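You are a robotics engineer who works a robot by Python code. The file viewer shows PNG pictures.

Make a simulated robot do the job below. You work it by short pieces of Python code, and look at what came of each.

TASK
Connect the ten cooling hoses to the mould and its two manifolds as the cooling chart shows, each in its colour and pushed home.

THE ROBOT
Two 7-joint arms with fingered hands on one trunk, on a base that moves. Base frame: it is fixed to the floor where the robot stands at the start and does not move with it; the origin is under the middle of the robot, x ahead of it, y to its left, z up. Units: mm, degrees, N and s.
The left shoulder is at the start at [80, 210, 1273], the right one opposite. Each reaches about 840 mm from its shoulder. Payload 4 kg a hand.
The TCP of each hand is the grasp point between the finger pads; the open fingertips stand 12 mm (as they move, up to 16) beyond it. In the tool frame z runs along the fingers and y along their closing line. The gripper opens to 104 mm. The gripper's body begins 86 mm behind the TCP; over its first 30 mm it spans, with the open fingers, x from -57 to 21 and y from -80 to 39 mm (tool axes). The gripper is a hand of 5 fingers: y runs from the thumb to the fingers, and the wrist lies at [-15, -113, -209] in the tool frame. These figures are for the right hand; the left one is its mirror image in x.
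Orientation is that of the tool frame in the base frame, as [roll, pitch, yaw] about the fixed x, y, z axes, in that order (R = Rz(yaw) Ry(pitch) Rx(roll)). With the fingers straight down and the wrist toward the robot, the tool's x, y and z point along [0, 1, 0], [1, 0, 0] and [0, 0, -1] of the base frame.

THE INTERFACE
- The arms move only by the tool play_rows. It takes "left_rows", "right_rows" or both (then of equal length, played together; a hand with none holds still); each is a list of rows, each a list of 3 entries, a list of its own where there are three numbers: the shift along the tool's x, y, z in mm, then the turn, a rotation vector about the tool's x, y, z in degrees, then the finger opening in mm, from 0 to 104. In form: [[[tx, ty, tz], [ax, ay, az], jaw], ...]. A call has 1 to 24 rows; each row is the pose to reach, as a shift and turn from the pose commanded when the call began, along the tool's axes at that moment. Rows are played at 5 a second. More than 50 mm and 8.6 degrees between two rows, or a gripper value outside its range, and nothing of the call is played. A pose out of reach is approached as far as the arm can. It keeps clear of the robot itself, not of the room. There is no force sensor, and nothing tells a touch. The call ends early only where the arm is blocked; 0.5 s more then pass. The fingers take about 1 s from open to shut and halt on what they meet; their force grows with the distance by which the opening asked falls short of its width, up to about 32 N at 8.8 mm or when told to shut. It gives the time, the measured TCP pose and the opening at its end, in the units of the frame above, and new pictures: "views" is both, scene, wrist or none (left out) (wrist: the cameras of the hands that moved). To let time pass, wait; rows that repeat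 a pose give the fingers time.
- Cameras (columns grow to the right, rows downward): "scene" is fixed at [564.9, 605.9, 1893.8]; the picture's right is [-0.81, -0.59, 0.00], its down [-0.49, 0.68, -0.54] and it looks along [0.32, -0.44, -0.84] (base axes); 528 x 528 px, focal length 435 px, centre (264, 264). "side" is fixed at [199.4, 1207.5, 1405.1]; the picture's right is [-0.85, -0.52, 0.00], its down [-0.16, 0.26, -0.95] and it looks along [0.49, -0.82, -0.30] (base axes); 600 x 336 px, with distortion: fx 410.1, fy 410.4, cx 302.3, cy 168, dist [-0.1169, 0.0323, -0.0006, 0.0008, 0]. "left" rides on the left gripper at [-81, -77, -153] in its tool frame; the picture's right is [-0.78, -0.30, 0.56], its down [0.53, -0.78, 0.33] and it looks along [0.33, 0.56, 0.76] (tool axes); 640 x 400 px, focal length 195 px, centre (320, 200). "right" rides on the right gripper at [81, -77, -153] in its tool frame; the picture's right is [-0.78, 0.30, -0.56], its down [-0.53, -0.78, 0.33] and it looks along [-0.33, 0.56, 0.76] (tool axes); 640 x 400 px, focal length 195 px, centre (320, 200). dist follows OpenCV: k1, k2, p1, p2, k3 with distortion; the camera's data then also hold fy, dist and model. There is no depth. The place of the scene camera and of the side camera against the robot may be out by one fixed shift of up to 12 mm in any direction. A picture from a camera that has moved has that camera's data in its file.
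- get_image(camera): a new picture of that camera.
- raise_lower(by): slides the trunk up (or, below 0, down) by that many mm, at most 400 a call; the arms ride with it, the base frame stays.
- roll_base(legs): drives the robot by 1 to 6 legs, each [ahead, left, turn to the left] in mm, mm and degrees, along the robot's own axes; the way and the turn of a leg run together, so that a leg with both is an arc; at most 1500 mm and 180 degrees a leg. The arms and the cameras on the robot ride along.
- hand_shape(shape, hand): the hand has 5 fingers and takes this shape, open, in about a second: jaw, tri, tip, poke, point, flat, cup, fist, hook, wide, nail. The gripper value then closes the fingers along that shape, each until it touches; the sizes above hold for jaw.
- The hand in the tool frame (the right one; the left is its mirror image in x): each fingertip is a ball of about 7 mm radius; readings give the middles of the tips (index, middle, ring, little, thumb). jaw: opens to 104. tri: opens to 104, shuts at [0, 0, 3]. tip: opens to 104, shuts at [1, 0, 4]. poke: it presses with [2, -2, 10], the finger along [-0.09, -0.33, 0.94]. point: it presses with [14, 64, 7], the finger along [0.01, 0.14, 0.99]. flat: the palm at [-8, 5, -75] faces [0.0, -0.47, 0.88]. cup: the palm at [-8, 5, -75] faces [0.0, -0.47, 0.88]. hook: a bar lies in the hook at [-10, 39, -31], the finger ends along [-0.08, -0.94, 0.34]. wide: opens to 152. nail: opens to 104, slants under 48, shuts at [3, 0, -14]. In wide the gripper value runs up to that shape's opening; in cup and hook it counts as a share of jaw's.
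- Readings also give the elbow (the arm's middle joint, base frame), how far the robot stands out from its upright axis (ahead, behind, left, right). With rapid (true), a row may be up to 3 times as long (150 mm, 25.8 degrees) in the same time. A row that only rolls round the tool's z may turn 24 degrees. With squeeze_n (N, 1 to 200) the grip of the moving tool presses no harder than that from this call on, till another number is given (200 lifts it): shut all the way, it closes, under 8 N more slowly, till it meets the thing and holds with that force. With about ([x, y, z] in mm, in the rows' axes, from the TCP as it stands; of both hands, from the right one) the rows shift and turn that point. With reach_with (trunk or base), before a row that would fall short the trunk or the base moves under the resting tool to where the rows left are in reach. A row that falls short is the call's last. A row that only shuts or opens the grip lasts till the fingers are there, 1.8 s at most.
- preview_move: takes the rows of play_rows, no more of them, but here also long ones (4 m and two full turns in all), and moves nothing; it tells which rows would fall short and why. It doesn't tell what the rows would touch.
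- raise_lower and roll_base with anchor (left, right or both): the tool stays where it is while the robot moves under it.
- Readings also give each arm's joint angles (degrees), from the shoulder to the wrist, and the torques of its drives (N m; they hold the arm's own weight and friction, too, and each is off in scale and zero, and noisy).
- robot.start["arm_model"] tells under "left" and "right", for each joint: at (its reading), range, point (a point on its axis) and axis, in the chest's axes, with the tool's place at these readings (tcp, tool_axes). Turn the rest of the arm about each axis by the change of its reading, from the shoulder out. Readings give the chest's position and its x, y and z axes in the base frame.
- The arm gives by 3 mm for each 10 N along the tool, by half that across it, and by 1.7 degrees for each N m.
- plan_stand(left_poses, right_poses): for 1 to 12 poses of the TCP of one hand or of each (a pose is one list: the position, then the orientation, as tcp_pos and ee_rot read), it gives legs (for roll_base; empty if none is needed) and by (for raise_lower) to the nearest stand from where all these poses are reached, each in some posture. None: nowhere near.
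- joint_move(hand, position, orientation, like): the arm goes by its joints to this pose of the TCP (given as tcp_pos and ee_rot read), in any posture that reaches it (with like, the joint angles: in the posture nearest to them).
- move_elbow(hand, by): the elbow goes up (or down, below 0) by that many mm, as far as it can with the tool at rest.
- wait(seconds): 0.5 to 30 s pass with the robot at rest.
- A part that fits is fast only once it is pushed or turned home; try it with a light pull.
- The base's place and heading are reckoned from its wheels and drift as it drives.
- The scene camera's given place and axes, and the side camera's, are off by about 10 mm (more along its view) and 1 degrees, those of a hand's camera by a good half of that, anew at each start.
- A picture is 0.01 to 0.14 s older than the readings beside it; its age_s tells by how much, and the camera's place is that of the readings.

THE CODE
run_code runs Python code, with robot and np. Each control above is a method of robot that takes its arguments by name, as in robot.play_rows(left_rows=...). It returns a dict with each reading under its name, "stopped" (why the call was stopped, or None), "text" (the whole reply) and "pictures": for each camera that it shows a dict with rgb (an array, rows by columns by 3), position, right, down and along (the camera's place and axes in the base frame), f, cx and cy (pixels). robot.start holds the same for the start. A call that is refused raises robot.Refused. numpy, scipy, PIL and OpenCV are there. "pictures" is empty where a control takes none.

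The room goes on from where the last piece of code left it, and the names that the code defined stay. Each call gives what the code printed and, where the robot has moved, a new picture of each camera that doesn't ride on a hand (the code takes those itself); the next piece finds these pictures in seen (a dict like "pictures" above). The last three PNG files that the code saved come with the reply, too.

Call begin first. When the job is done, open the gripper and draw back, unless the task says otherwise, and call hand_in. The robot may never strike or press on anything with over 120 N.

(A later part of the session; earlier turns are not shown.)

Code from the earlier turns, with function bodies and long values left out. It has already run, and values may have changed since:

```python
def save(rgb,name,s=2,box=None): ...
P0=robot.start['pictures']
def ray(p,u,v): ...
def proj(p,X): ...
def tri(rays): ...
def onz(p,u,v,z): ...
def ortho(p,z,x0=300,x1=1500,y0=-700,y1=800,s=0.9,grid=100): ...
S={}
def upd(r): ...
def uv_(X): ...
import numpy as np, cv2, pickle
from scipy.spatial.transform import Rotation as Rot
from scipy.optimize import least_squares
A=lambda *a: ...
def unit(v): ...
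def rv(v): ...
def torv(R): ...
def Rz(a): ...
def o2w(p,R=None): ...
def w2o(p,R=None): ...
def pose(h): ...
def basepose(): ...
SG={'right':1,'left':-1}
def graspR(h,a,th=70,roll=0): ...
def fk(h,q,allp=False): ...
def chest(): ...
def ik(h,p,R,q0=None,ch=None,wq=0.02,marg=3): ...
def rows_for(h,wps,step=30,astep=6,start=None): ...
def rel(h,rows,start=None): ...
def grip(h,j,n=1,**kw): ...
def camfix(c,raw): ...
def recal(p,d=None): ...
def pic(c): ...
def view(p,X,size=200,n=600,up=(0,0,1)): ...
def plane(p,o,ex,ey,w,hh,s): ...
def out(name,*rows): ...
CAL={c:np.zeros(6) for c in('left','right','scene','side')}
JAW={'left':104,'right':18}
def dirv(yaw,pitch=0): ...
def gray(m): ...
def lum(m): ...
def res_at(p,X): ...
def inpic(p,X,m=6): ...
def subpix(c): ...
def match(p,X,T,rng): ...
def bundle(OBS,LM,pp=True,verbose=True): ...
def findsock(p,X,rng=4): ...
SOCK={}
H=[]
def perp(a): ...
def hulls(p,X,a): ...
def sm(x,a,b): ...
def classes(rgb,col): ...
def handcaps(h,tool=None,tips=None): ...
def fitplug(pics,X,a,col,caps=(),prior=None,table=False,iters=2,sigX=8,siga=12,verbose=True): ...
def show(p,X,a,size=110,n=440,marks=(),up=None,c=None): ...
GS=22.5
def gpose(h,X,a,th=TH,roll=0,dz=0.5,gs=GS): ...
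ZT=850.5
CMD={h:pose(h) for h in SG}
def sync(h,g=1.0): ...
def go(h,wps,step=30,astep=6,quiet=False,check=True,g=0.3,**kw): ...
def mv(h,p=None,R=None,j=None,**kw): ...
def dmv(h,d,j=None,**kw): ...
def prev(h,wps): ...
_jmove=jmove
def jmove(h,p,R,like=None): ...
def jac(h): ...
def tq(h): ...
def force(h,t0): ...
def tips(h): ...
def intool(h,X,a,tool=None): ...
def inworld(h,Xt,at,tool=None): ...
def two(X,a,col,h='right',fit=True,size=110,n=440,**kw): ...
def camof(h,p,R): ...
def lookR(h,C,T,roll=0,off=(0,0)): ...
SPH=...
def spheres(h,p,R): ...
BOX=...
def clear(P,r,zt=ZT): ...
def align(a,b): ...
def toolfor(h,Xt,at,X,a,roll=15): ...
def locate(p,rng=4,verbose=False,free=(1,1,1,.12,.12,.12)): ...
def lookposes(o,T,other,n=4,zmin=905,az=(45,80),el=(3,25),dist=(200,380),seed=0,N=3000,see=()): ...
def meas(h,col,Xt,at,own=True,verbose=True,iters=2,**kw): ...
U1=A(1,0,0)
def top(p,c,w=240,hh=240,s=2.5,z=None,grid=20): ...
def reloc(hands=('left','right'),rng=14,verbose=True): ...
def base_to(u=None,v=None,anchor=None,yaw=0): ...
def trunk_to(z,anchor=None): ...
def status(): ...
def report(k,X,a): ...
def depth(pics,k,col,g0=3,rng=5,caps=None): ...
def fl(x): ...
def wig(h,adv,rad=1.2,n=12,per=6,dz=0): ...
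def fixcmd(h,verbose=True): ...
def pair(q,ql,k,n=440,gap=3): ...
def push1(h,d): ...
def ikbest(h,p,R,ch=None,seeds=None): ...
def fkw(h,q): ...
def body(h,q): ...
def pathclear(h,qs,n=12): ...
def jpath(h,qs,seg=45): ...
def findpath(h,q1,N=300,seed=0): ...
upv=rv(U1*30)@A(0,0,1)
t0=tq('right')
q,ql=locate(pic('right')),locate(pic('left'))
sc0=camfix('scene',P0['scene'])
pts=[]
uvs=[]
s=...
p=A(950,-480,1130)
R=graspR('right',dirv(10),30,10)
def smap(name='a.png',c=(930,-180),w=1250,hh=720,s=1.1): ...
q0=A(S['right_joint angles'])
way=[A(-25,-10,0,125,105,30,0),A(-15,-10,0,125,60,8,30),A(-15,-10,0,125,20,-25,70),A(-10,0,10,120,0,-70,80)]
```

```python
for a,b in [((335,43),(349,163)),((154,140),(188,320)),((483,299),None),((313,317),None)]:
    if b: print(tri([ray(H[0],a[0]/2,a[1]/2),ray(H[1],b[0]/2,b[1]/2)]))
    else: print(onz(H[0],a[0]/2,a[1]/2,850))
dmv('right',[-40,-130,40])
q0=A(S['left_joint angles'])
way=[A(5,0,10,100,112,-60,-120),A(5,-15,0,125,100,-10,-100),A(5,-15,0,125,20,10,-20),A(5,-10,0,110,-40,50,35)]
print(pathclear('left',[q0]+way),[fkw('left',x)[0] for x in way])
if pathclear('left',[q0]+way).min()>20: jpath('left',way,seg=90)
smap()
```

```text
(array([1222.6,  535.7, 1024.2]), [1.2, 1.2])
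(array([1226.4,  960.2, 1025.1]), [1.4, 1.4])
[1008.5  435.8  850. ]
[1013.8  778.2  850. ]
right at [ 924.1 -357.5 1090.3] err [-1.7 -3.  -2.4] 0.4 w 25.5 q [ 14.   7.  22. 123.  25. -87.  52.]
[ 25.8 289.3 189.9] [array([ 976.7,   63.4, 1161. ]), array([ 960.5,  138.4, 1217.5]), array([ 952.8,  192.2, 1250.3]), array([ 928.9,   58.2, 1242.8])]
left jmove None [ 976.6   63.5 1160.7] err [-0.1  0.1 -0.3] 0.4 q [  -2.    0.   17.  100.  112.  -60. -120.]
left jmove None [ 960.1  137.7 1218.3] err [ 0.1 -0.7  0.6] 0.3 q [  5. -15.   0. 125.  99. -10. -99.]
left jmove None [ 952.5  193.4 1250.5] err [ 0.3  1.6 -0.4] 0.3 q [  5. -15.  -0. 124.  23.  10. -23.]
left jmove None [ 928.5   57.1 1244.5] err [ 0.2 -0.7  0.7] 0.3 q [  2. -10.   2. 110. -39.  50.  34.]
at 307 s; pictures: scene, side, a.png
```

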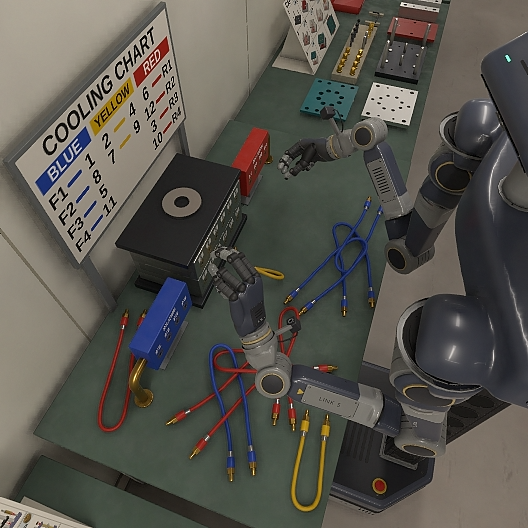

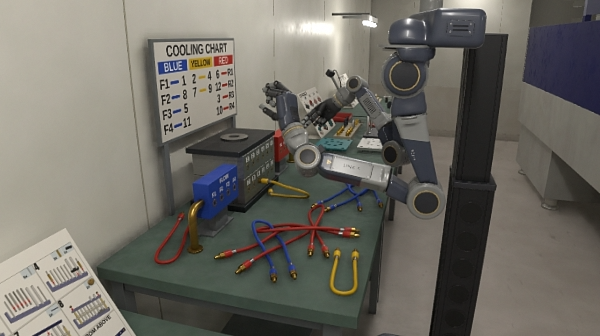

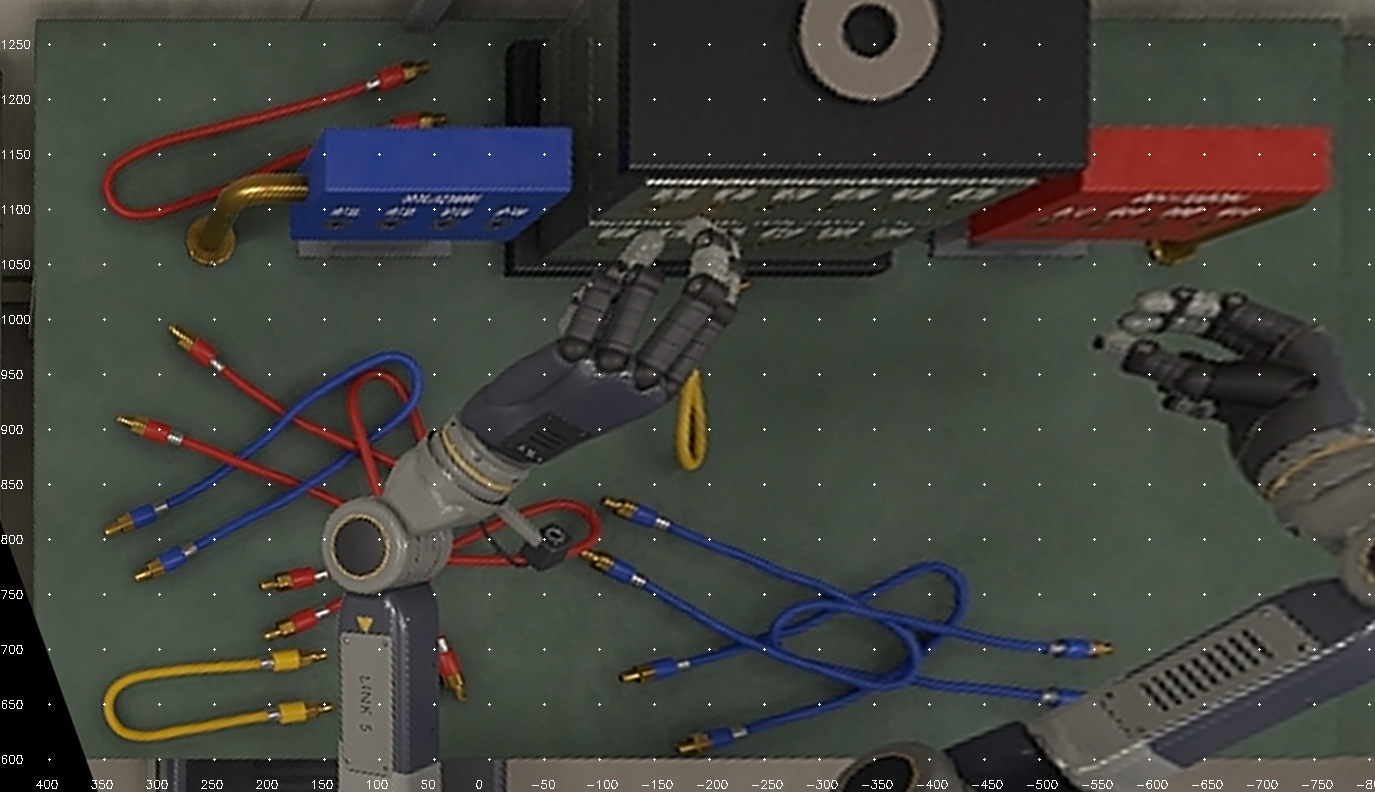

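```python
BOX.append((A(1080,480,700),A(1290,1000,1040)))
mv('right',[950,-260,950],graspR('right',dirv(10),60,10))
q=locate(pic('right'),verbose=True)
print(fl(depth([q],'9','yellow',1,5)))
Xo,ao=fitplug([q],[1022,-225,860],dirv(-50),'yellow',caps=handcaps('right'),table=True)
out('a.png',[top(q,(950,-190)),show(q,Xo,ao,n=600)])
```

```text
right at [ 951.2 -257.9  953. ] err [1.2 2.1 3. ] 0.1 w 25.4 q [-11.   4.  -2. 105. -30. -84. 102.]
locate right 12 [-1.09, 0.51, 0.38, -0.02, 0.0, -0.03] rms 0.07
[[0.2, 0.2]]
plug [1027.3 -220.4  859.4] yaw -66.3 pitch -1.0 cost 295.2
at 309 s; pictures: scene, side, a.png
```

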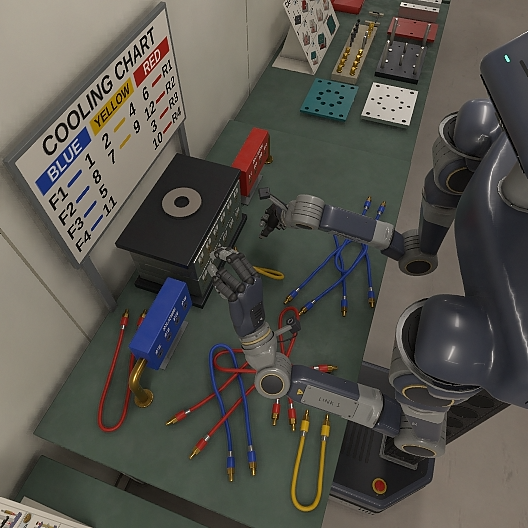

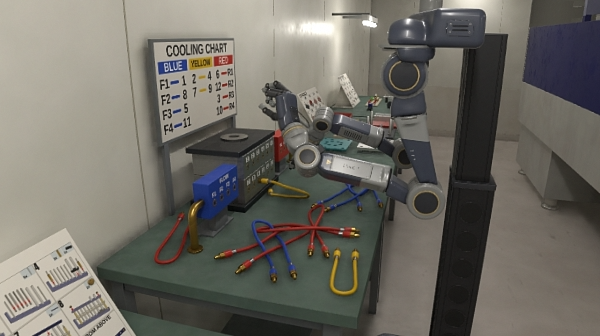

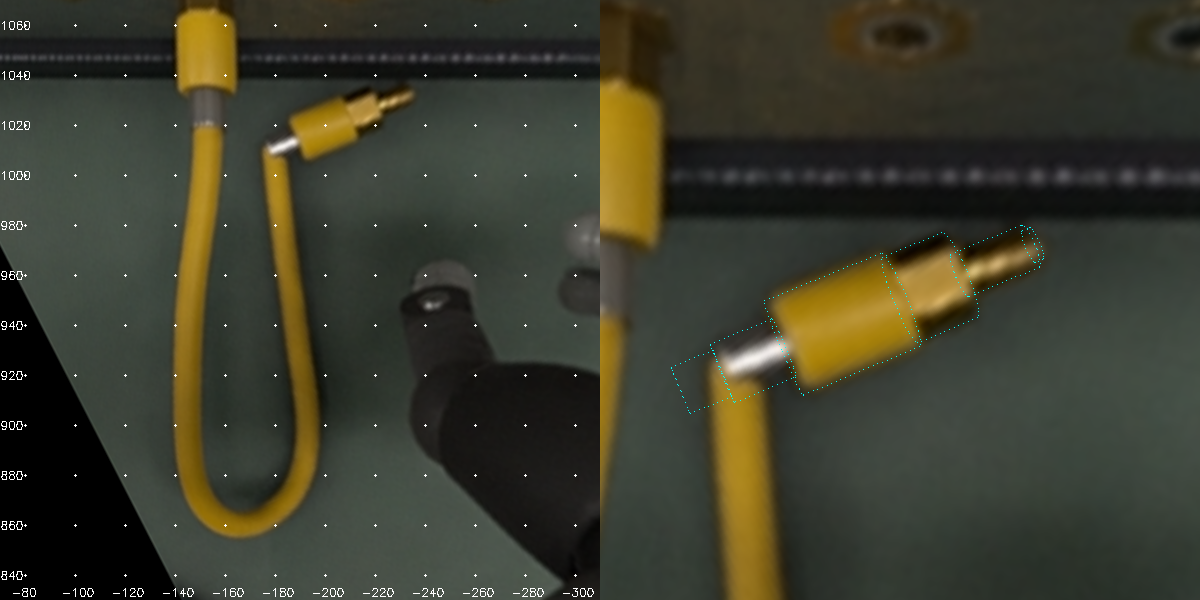

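```python
def settle(h,p,R,j=None,tol=1.0,n=2,**kw):
    """go to p and take out the remaining error with the pose reading"""
    mv(h,p,R,j,g=0,quiet=True,**kw)
    for i in range(n):
        e=pose(h)[0]-p
        if np.linalg.norm(e)<tol*1.6: break
        CMD[h]=(CMD[h][0]+.6*e,CMD[h][1]); mv(h,p,R,j,g=0,quiet=True,check=False)
    return pose(h)[0]-p
a0=dirv(8); R=graspR('right',a0,82,0); c=A(955,-185,ZT+8.5); p=c-R@A(0,0,3.5)
print(clear(*spheres('right',p,R)).round(0))
mv('right',p+A(0,-6,60),R,20); print(settle('right',p,R,step=10))
q=pic('right'); i0=top(q,(960,-190),160,160,3,z=855)
grip('right',0,n=2,squeeze_n=8); print(S['right_gripper_width'],tips('right'))
go('right',[(p+A(-10,-10,4),R,None),(p+A(-55,-75,4),graspR('right',dirv(25),82,0),None)],step=10)
print(S['right_gripper_width']); grip('right',24); dmv('right',[0,0,50])
q=pic('right'); out('a.png',[i0,top(q,(950,-210),240,240,2)])
```

```text
[ 0. -2. -1. 25. 49. 71. 26. 24. 30. 58. 58. 69. 89. 96. 99. 21. 70.]
right at [ 954.5 -192.   922.3] err [ 0.  -0.9 -0.2] 0.2 w 18.4 q [ -21.   23.   -8.   79.  -35. -106.  104.]
[ 0.1 -0.4 -1.2]
0.2 [[9.7, 2.6, 4.3], [-9.4, 5.1, 4.3], [0.3, -15.9, 4.6]]
right at [ 900.9 -261.2  864.2] err [ 1.4 -1.2 -2.3] 0.2 w 0.2 q [-12.  -0.  -5.  94. -36. -82.  86.]
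0.2
right at [ 897.9 -261.5  913.7] err [-2.  -1.  -2.1] 0.2 w 24.2 q [-13.   2.  -5. 102. -36. -90.  81.]
at 321 s; pictures: scene, side, a.png
```

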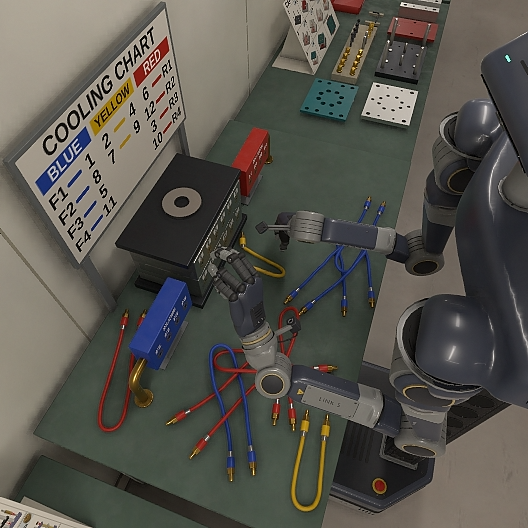

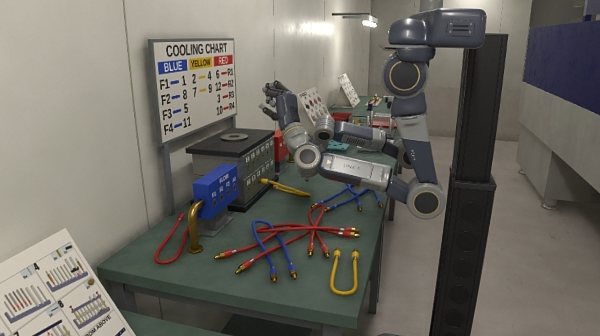

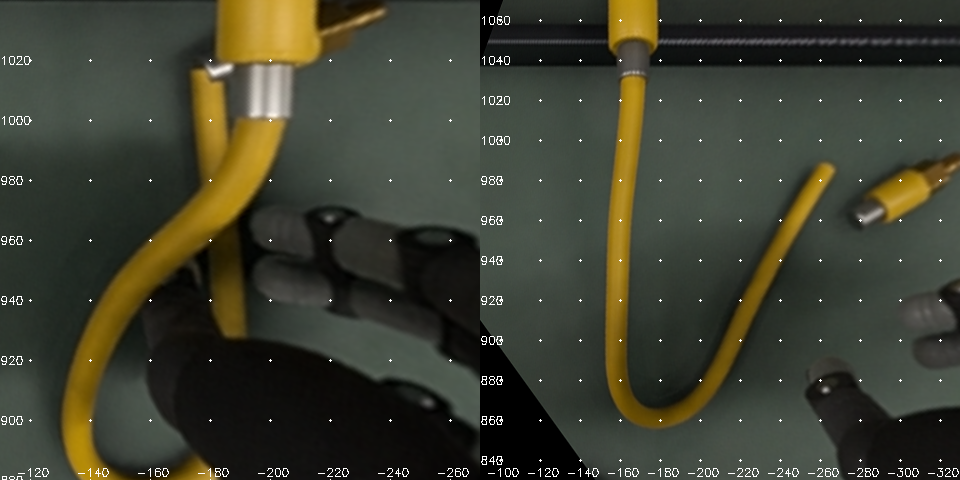

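```python
mv('right',[930,-330,930],graspR('right',dirv(25),70,0)); q=pic('right')
mv('right',[900,-340,930],graspR('right',dirv(70),60,-20)); q2=pic('right')
c=A(975,-280,860)
out('a.png',[view(q,c,160,640,(1,0,0))['rgb'],view(q2,c,160,640)['rgb']],[view(pic('scene'),c,250,640)['rgb'],view(pic('side'),c,250,640)['rgb']])
```

```text
right at [ 930.4 -328.4  928.9] err [ 0.4  1.6 -1.1] 0.3 w 24.3 q [ -4.  -2.   3. 106. -27. -72.  73.]
right at [ 900.8 -339.7  927.1] err [ 0.8  0.3 -2.9] 0.4 w 24.3 q [-27. -26.  45. 102.  63. -30. -20.]
at 325 s; pictures: scene, side, a.png
```

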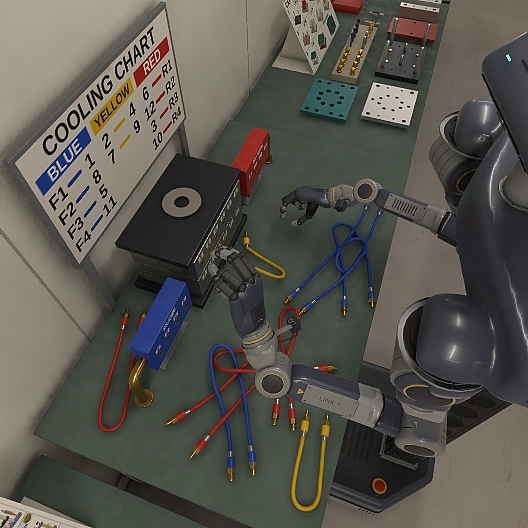

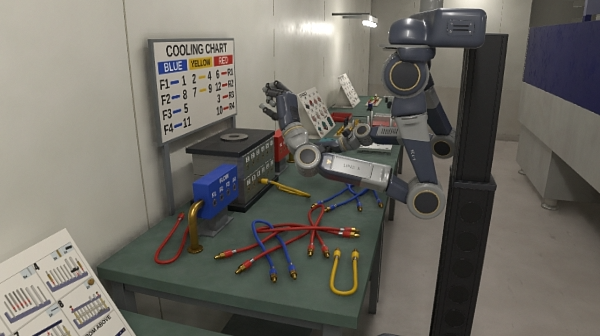

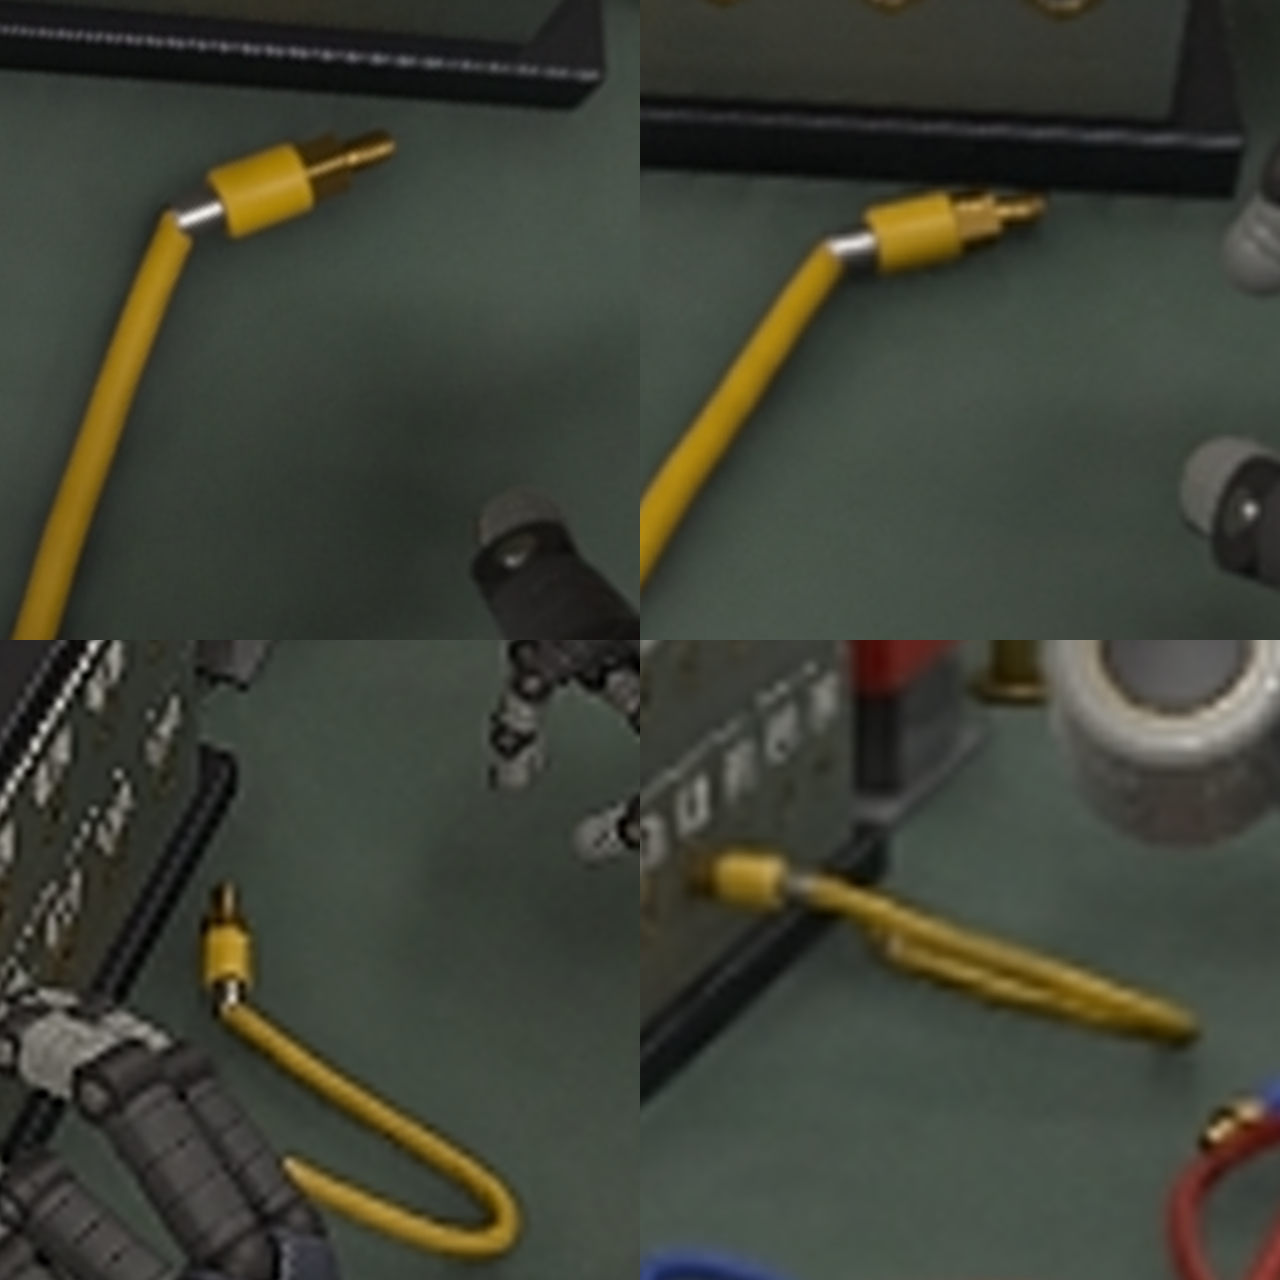

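```python
mv('right',[900,-380,1080],graspR('right',dirv(30),60,0))
k='9'; T=SOCK[k]-A(25,0,0); ins=gpose('right',SOCK[k]-A(25,0,0),U1,62,10)
chx=(A(474,SOCK[k][1]+40,1330),np.eye(3))
rng=np.random.default_rng(1); Q,rq=spheres('right',*ins); c=[]
pts=np.vstack([T+A([[25,0,12],[25,0,-12],[-75,0,-14],[-75,0,14]])])
for i in range(9000):
    z_,e_,d_=rng.uniform(50,80),rng.uniform(16,24),rng.uniform(220,380); C=T-d_*dirv(-z_,-e_)
    off=(rng.uniform(100,260),rng.uniform(-130,130)); roll=rng.uniform(-30,70)
    p,R=lookR('left',C,T,roll,off); P,r=spheres('left',p,R); cam=camof('left',p,R); uv=proj(cam,pts)
    if (abs(uv-(320,200))>(305,188)).any() or (uv[:,0]<365).any(): continue
    if clear(P,r,925).min()<0 or P[:,0].max()>1020: continue
    if (np.linalg.norm(P[:,None]-Q[None],axis=2)-r[:,None]-rq[None]).min()<45: continue
    c.append(((T-C)@cam['along']/195+.015*(70-z_),p,R,A(z_,e_,d_,off[0],off[1],roll)))
c.sort(key=lambda t:t[0]); LK=[]
for sc_,p,R,info in c[:14]:
    qq,e=ik('left',p,R,[10,15,0,65,-68,85,52],chx); LK.append((p-SOCK[k],R,qq)); print(round(sc_,2),p-SOCK[k],info,qq.round(0),round(e,1))
```

```text
right at [ 900.6 -380.9 1080.5] err [ 0.6 -0.9  0.5] 0.1 w 24.3 q [-10.   7.  34. 129.  -4. -88.  43.]
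0.98 [-51.  151.7 201.1] [ 72.3  18.5 331.7 234.2 119.3  66.8] [ 17.  38.  -2.  43. -67. 112.  48.] 0.0
1.15 [-48.4 145.9 184.8] [ 67.   18.8 329.7 196.5 111.1  58.1] [ 17.  31.  -1.  52. -68. 103.  56.] 0.0
1.15 [-48.3 176.2 195.3] [ 66.9  18.1 350.3 222.1 113.6  55.7] [ 20.  30.   1.  52. -66. 104.  58.] 0.0
1.16 [-55.9 166.7 222.3] [ 70.9  23.2 369.  221.2 108.4  66.3] [ 21.  36.  -2.  55. -70. 108.  59.] 0.0
1.17 [-63.  162.2 203.5] [ 70.   19.8 355.6 208.7 102.5  68.6] [ 20.  34.  -2.  53. -70. 110.  53.] 0.0
1.21 [-71.3 168.8 201. ] [ 69.3  19.  364.1 195.8 124.3  63.2] [ 21.  34.  -3.  51. -68. 112.  57.] 0.0
1.22 [-75.5 182.5 210.7] [ 68.6  19.1 375.7 213.3 124.1  64.1] [ 22.  33.  -1.  54. -67. 112.  58.] 0.0
1.23 [-68.5 164.8 195.7] [ 73.8  19.6 366.4 177.2 109.7  69.7] [ 29.  42. -25.  45. -60. 112.  49.] 0.0
1.24 [-45.3 138.6 184.5] [ 74.1  22.4 345.9 160.3  82.   68.9] [ 19.  41.  -7.  48. -76. 109.  53.] 0.0
1.28 [-76.6 171.6 196.1] [ 63.5  17.6 358.3 210.5  93.6  66.5] [ 21.  24.   2.  64. -69. 104.  54.] 0.0
1.29 [-37.4 189.1 196.9] [ 67.9  21.3 374.9 189.5 122.1  43.1] [ 22.  32.   0.  52. -68. 101.  72.] 0.0
1.29 [-49.1 141.3 184.8] [ 58.2  22.3 328.5 193.2 105.8  50.4] [ 16.  19.   2.  70. -71.  87.  65.] 0.0
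1.29 [-56.2 195.4 194.3] [ 69.9  17.2 377.5 199.2  86.9  63.6] [ 24.  34.  -1.  50. -69. 110.  55.] 0.0
1.3 [-36.7 155.6 179.3] [ 62.2  21.6 336.8 188.7  83.3  51.7] [ 18.  24.   1.  65. -73.  90.  65.] 0.0
at 327 s; pictures: scene, side
```

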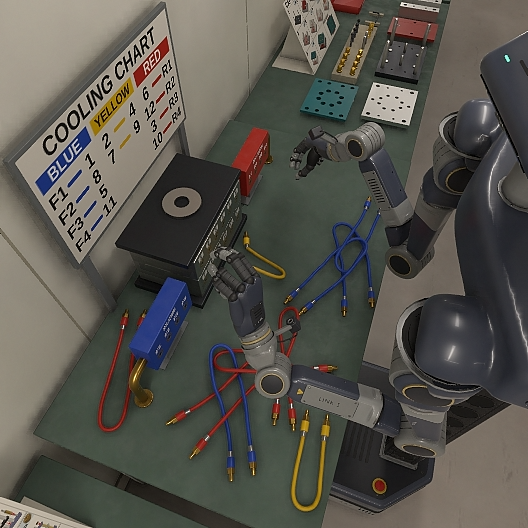

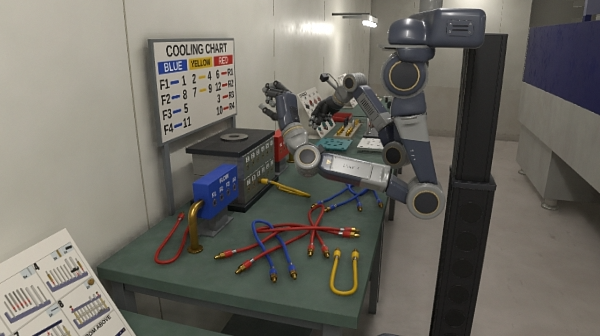

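```python
lib11=r'''
OTH={'left':'right','right':'left'}
PARK=A(5,-10,0,112,-30,50,35); PICKQ=A(5,-5,5,125,0,-80,70)
MW=np.diag([1.,-1,1]); MX=np.diag([-1.,1,1])
_jm=_jmove
def jmove(h,p,R,like=None):
    po,Ro=w2o(p,R); kw={} if like is None else {'like':[float(x) for x in like]}
    r=upd(robot.joint_move(hand=h,position=po.tolist(),orientation=Rot.from_matrix(Ro).as_euler('xyz',degrees=True).tolist(),**kw))
    CMD[h]=(A(p),R); e=np.linalg.norm(pose(h)[0]-p); sync(h,.3 if e<6 else 1)
    q=A(S[h+'_joint angles'])
    if r['stopped'] or e>6 or (like is not None and abs(q-like)[[1,3,5]].max()>25): print('!! jmove',h,r['stopped'],round(e,1),q.round(0),None if like is None else A(like).round(0))
    if r['stopped']: raise RuntimeError('jmove stopped')
    return r
def qof(h): return A(S[h+'_joint angles'])
def jgo(h,way,minc=12,seg=70):
    c=pathclear(h,[qof(h)]+[A(w) for w in way])
    c0=pathclear(h,[qof(h),qof(h)],1)
    if (c<np.minimum(minc,c0-3)).any(): print('path clearance',h,c,c0); raise RuntimeError('path too tight')
    jpath(h,way,seg)
def to_push(h):
    q=qof(h)
    if q[5]<0: jgo(h,[A(5,-12,0,128,10,-55,60),A(5,-15,0,125,20,-10,20),A(5,-15,0,122,0,15,20),PARK])
    else: jgo(h,[PARK])
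def to_pick(h):
    q=qof(h)
    if q[5]>0: jgo(h,[PARK,A(5,-15,0,122,0,12,20),A(5,-15,0,128,10,-25,40),A(10,-10,5,130,5,-70,55)])
def lookpose(o,k):
    d,R,q=LOOK
    if o=='right': d,R=MW@d,MW@R@MX
    return SOCK[k]+d,R,q
def to_look(o,k):
    p,R,q=lookpose(o,k); q,e=ik(o,p,R,q)
    if e>1: raise RuntimeError('look pose out of reach %.0f'%e)
    jgo(o,[q],seg=100)
def tgrasp(h,X,a,th=62,roll=-6,gs=GS,dz=0.3): return gpose(h,X,a,th,roll,dz,gs)
def hover(h,X,a,col,th=62,roll=-6,j=30,hz=38,rev=False,table=True,extra=(),via=True,**kw):
    g=-1 if rev else 1; c=X-a*GS
    R=graspR(h,a*g,th,roll); p=c+A(0,0,.3)-R@A(0,0,3.5)
    cl=clear(*spheres(h,p,R),zt=0).min()
    if cl<3: print('wall clearance',clear(*spheres(h,p,R),zt=0).round(0))
    p0=CMD[h][0]; wp=[]
    if via and np.linalg.norm((p0-p)[:2])>40: wp=[(A(p[0],p[1],max(p[2]+80,min(p0[2],p[2]+130))),R,j)]
    go(h,wp+[(p+A(0,0,hz),R,j)],quiet=True)
    q=locate(pic(h)); X1,a1=fitplug([q]+list(extra),X,a,col,caps=handcaps(h),table=table,**kw)
    if table: a1=unit(a1*A(1,1,0)); X1[2]=ZT+9.25
    return X1,a1,q
def take(h,X,a,col,th=62,roll=-6,j=30,rev=False,table=True,sq=20,lift=18,gs=GS,dz=0.3):
    g=-1 if rev else 1; R=graspR(h,a*g,th,roll); p=X-a*gs+A(0,0,dz)-R@A(0,0,3.5)
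    go(h,[(p+A(0,0,14),R,j),(p,R,j)],step=9,g=0,quiet=True)
    for it in range(3):
        q=locate(pic(h)); tool=q['tool']
        X1,a1=fitplug([q],X,a,col,caps=handcaps(h,tool),table=table,iters=1,verbose=False,sigX=8 if table else 1.5)
        if table: a1=unit(a1*A(1,1,0)); X1[2]=ZT+9.25
        e=X1-a1*gs+A(0,0,dz)-(tool[0]+tool[1]@A(0,0,3.5)); ea=e@a1; el=e@unit(np.cross([0,0,1],a1))
        print('   grasp error along %.1f side %.1f up %.1f'%(ea,el,e[2]))
        if it==2 or (abs(ea)<2.2 and abs(el)<1.8 and -1.0<e[2]<2.0): break
        dmv(h,np.clip(e*.7,-4,4),g=0,quiet=True,check=False)
    i0=show(q,X1,a1,n=340)
    grip(h,0,n=2,squeeze_n=sq); Xt,at=intool(h,X1,a1,tool)
    if lift: dmv(h,[0,0,lift],step=6,g=0,quiet=True,check=False)
    print('   took: w',S[h+'_gripper_width'],tips(h))
    q=pic(h); X2,a2=inworld(h,Xt,at); X2,a2=fitplug([q],X2,a2,col,caps=handcaps(h),sigX=1.5,siga=3,iters=1,verbose=False)
    Xt,at=intool(h,X2,a2); print('   in tool: grasp pt',Xt-at*GS,'th %.1f side %.1f'%(np.degrees(np.arctan2(at[0]*SG[h],at[2])),np.degrees(np.arcsin(at[1]))))
    HELD[h]=(Xt,at,col)
    return [i0,show(q,X2,a2,n=340)]
HELD={}
def held_ok(h):
    w=S[h+'_gripper_width']
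    if w<6.5: print('!! grip lost',w,tips(h)); raise RuntimeError('grip lost')
def carry(h,pts,step=14,astep=4,check=True):
    """pts: list of (plug position, plug direction, roll)"""
    Xt,at,col=HELD[h]; go(h,[toolfor(h,Xt,at,X,a,roll)+(None,) for X,a,roll in pts],step=step,astep=astep,check=check,g=0.15); held_ok(h)
'''
exec(lib11); LOOK=LK[2]
to_push('right'); base_to(472,-112); to_pick('left'); status()
mv('left',[930,-180,1000],graspR('left',dirv(-50),60,0)); reloc(('left',))
q=pic('left'); out('a.png',top(q,(960,-230)))
```

```text
!! jmove right None 0.3 [-79. -37.  60. 127.  -0. -51. 107.] [  5. -12.   0. 128.  10. -55.  60.]
base [ 463.6 -112.9   -0.1] None
right [ 912.7 -247.5 1281.1] q [  4. -10.   1. 112. -30.  50.  35.] elbow [ 480.  -316.4 1035. ]
left [ 904.2  131.9 1049.4] q [ 12. -10.   3. 130.   5. -70.  55.] elbow [ 479.1   80.5 1039.6]
left at [ 929.7 -178.7  997.8] err [-0.3  1.3 -2.2] 0.2 w 29.7 q [-23.  19. -33.  96. -30. -88. 101.]
reloc [15] [0.23, 0.48, 0.1]
reloc [15] [0.02, -0.01, 0.0]
at 348 s; pictures: scene, side, a.png
```

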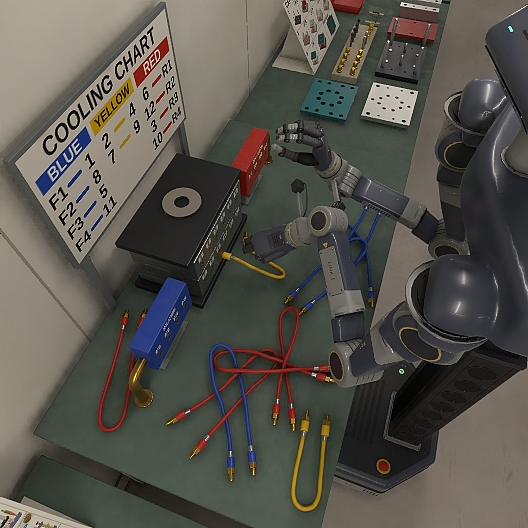

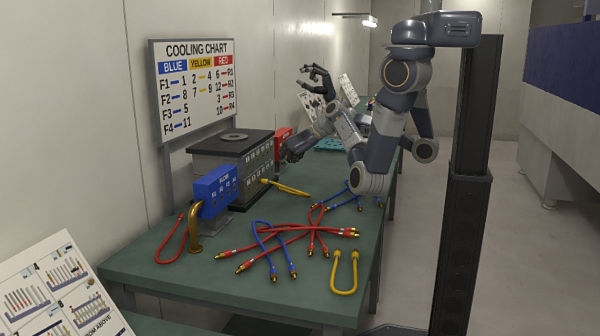

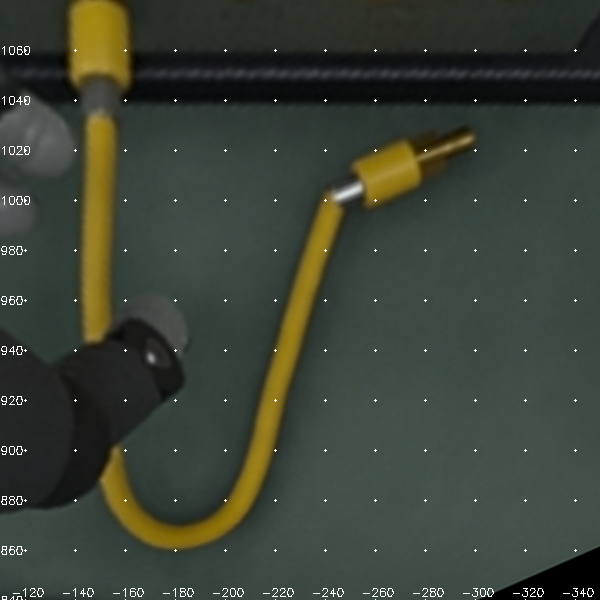

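```python
SPH[6]=[8,38,-28,12]; SPH[7]=[-8,38,-28,12]
R=graspR('left',dirv(-90),90,0); p=A(866,-181,ZT+11.8)
mv('left',p+A(0,0,45),R,22); q=locate(pic('left')); i0=top(q,(900,-190),200,200,2.4,z=856)
mv('left',p,R,22,step=10,g=0); grip('left',0,n=2,squeeze_n=8); print(S['left_gripper_width'],tips('left'))
piv=A(1000,-163,0); go('left',[(piv+Rz(-t)@(p-piv)+A(0,0,2),Rz(-t)@R,None) for t in (12,24,36,46)],step=10,astep=4)
grip('left',22,n=2); dmv('left',[0,0,70]); upd(robot.wait(seconds=1.5))
mv('left',[930,-150,980],graspR('left',dirv(-70),60,0))
q=locate(pic('left')); out('a.png',[i0,top(q,(950,-190),240,240,2)])
```

```text
left at [ 865.9 -179.9  908.1] err [-0.1  1.1  0.8] 0.4 w 20.0 q [-19.  14. -39.  91. -22. -82.  58.]
left at [ 866.1 -182.   862.6] err [ 0.1 -1.   0.3] 0.3 w 20.1 q [-20.  12. -39.  84. -24. -75.  62.]
0.0 [[-10.0, 7.3, 5.4], [8.0, 4.3, 4.2], [0.0, -13.1, 3.7]]
left at [894.2 -79.3 865.2] err [ 0.2 -0.1  0.9] 0.5 w 0.0 q [  4.   2. -22.  92.  20. -63. -32.]
left at [893.2 -80.1 934.1] err [-0.9 -1.  -0.5] 0.3 w 18.7 q [  3.   6. -22. 103.  19. -75. -26.]
left at [ 929.9 -151.4  979. ] err [-0.1 -1.4 -1. ] 0.3 w 22.7 q [-12.   8. -26. 104. -17. -68.  70.]
at 364 s; pictures: scene, side, a.png
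```

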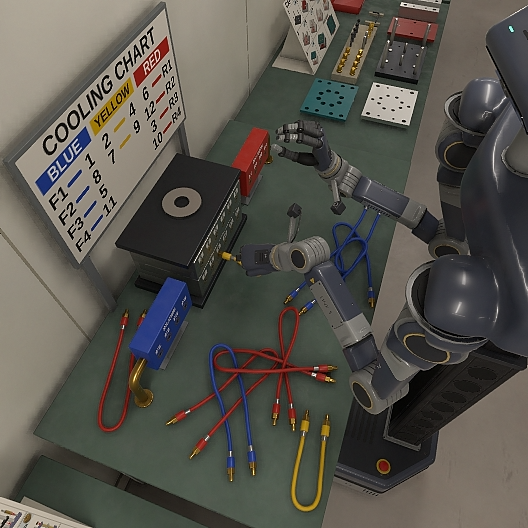

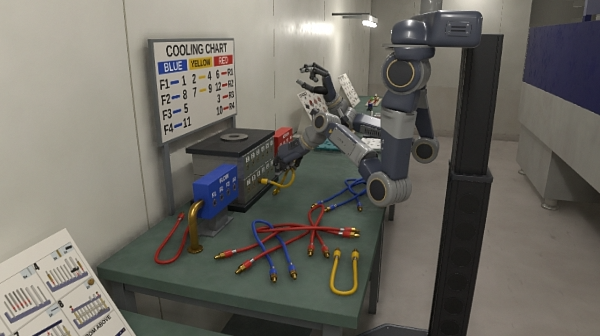

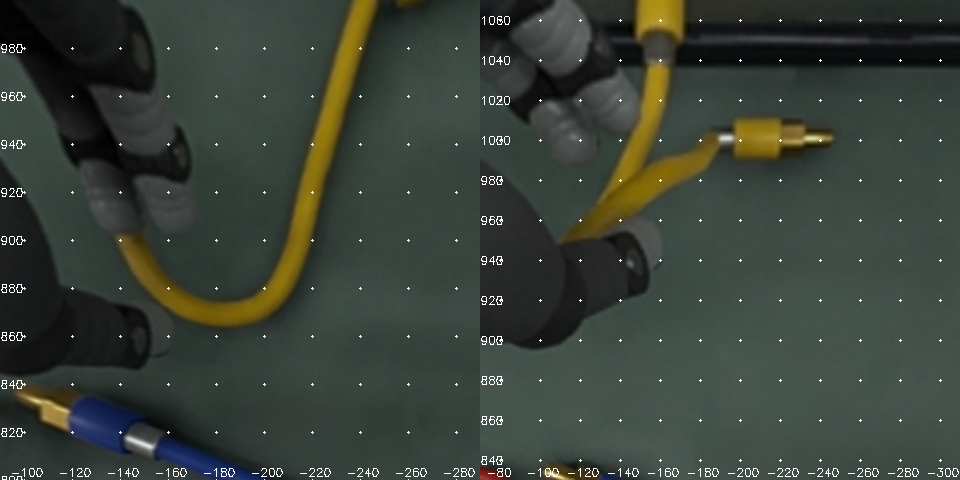

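```python
c=A(940,-150,920)
out('a.png',[view(pic('side'),c,300,600)['rgb'],view(pic('scene'),c,300,600)['rgb']],cv2.resize(q['rgb'][80:400,160:640],(1200,800),interpolation=cv2.INTER_CUBIC))
```

```text
at 364 s; pictures: a.png
```

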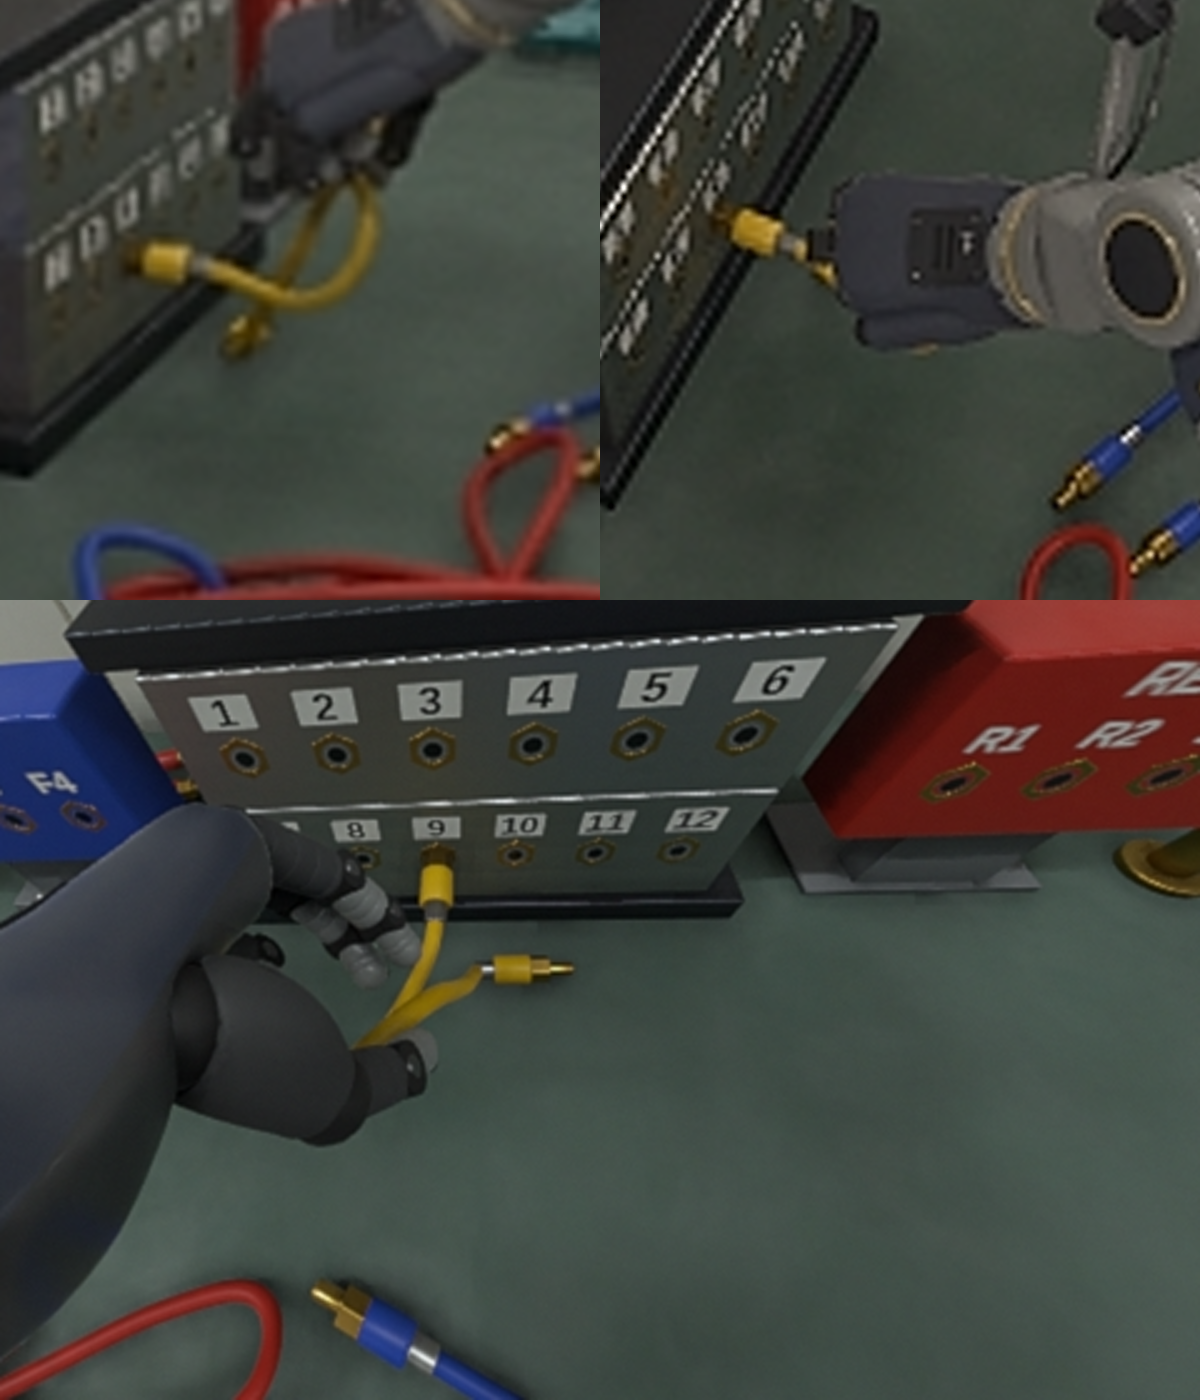

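```python
mv('left',[890,-95,925],graspR('left',dirv(-110),85,0),step=12)
upd(robot.hand_shape(shape='jaw',hand='left')); JAW['left']=104; upd(robot.wait(seconds=1))
dmv('left',[0,0,90],step=12); upd(robot.wait(seconds=1))
q=locate(pic('left')); c=A(940,-150,890)
out('a.png',[top(q,(950,-160),240,240,2.5),view(pic('side'),c,300,600)['rgb']])
```

```text
left at [891.9 -95.3 926. ] err [ 1.9 -0.3  1. ] 0.3 w 22.0 q [ -4.   2. -23. 104.   1. -69.   9.]
left at [ 891.3  -95.9 1014.6] err [ 0.7 -0.8 -0.7] 0.2 w 97.5 q [ -5.  12. -23. 114.   3. -88.  12.]
at 374 s; pictures: scene, side, a.png
```

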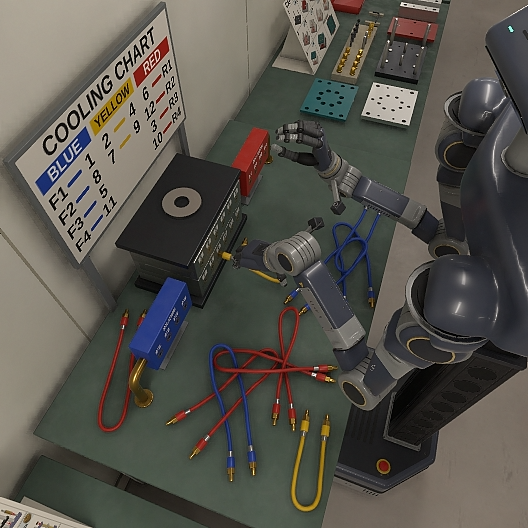

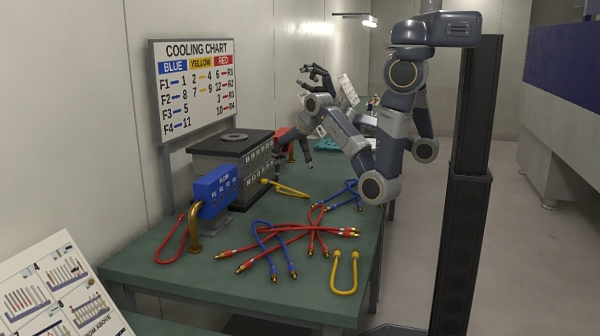

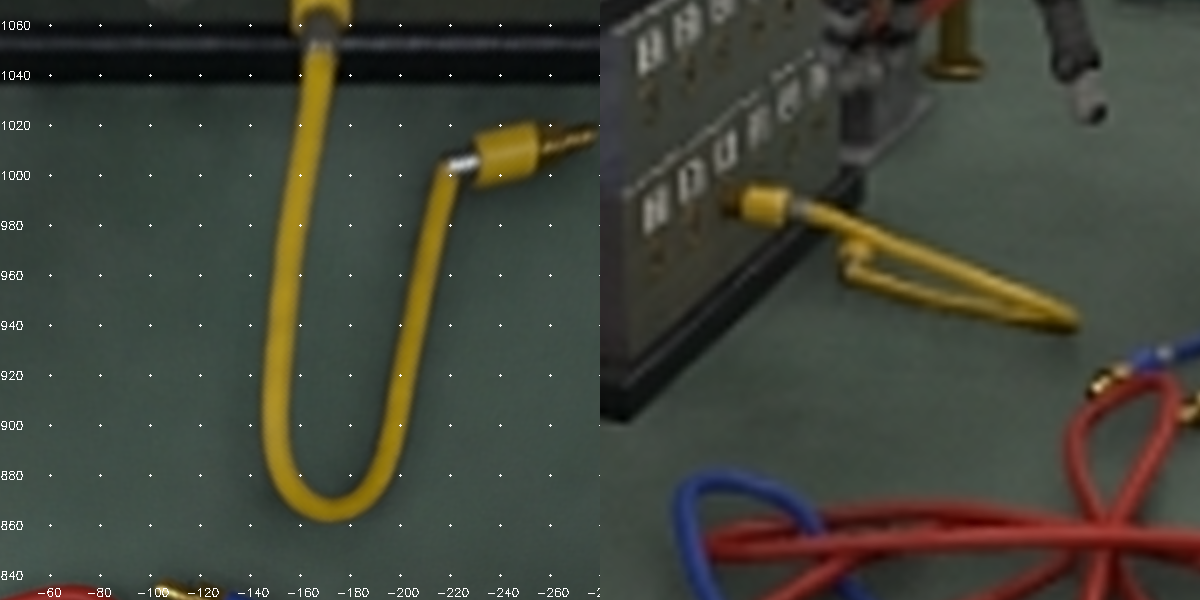

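```python
R=graspR('left',dirv(-10),88,0); p=A(943,-206.5,ZT+12.2)
grip('left',22); mv('left',p+A(0,-8,50),R,22); print(clear(*spheres('left',p,R)).round(0))
mv('left',p,R,22,step=10,g=0); q=locate(pic('left')); i0=top(q,(960,-210),160,160,2.6,z=856)
grip('left',0,n=2,squeeze_n=8); print(S['left_gripper_width'],A(S['left_fingertips']))
mv('left',p+A(-62,-22,2),R,step=8,g=0); upd(robot.wait(seconds=.5))
q=locate(pic('left')); out('a.png',[i0,top(q,(940,-220),200,160,2.6)])
```

```text
left at [ 942.  -210.9  911.8] err [-1.   3.6 -0.9] 0.0 w 21.6 q [ -47.   58.  -12.   22.  -18. -104.  132.]
[-1. -1. -1. 25. 50. 72. 28. 28. 34. 58. 63. 72. 92. 94. 93. 19. 66.]
left at [ 945.1 -206.9  863. ] err [ 2.1 -0.4  0.3] 0.1 w 21.6 q [-48.  62. -12.   6. -18. -91. 136.]
0.1 [[ -7.    3.7   5.2]
 [ 12.9   3.8   6.2]
 [ 27.4  -0.1   1.2]
 [ 42.9   2.8 -13.2]
 [  0.4 -15.1   4.7]]
left at [ 880.6 -227.2  865. ] err [-0.4  1.3  0.3] 0.1 w 0.1 q [ -53.   51.  -11.   25.  -17. -103.  139.]
at 388 s; pictures: scene, side, a.png
```

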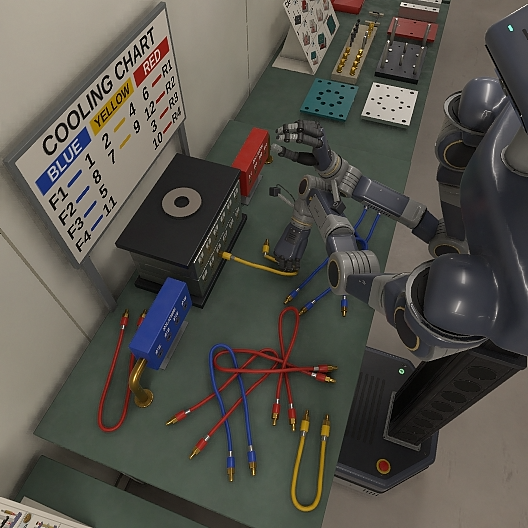

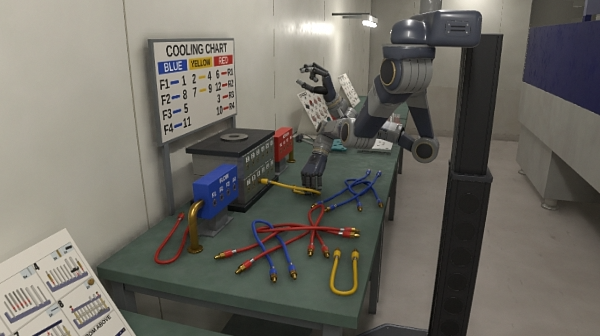

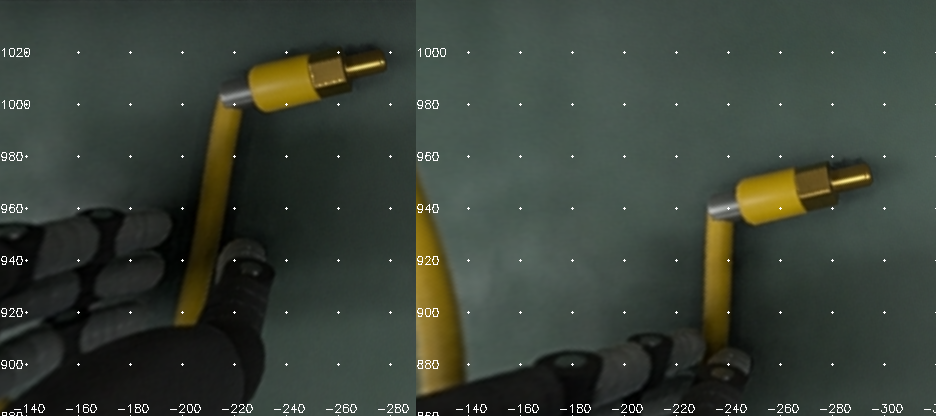

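```python
base_to(480,-175,anchor='left'); R=CMD['left'][1]
go('left',[(A(900,-230,900),R,None),(A(925,-235,935),R,None)],step=8); upd(robot.wait(seconds=1.5))
q=locate(pic('left')); c=A(980,-240,900); s_=pic('side')
out('a.png',[view(q,c,160,450,(1,0,0))['rgb'],view(s_,c,260,450)['rgb'],view(pic('scene'),c,260,450)['rgb']])
```

```text
base [ 482.6 -177.    -0.4] None
left at [ 925.4 -235.7  934.1] err [ 0.4 -0.7 -0.9] 0.2 w 0.1 q [ -48.   44.   -4.   50.  -29. -116.  123.]
at 394 s; pictures: scene, side, a.png
```

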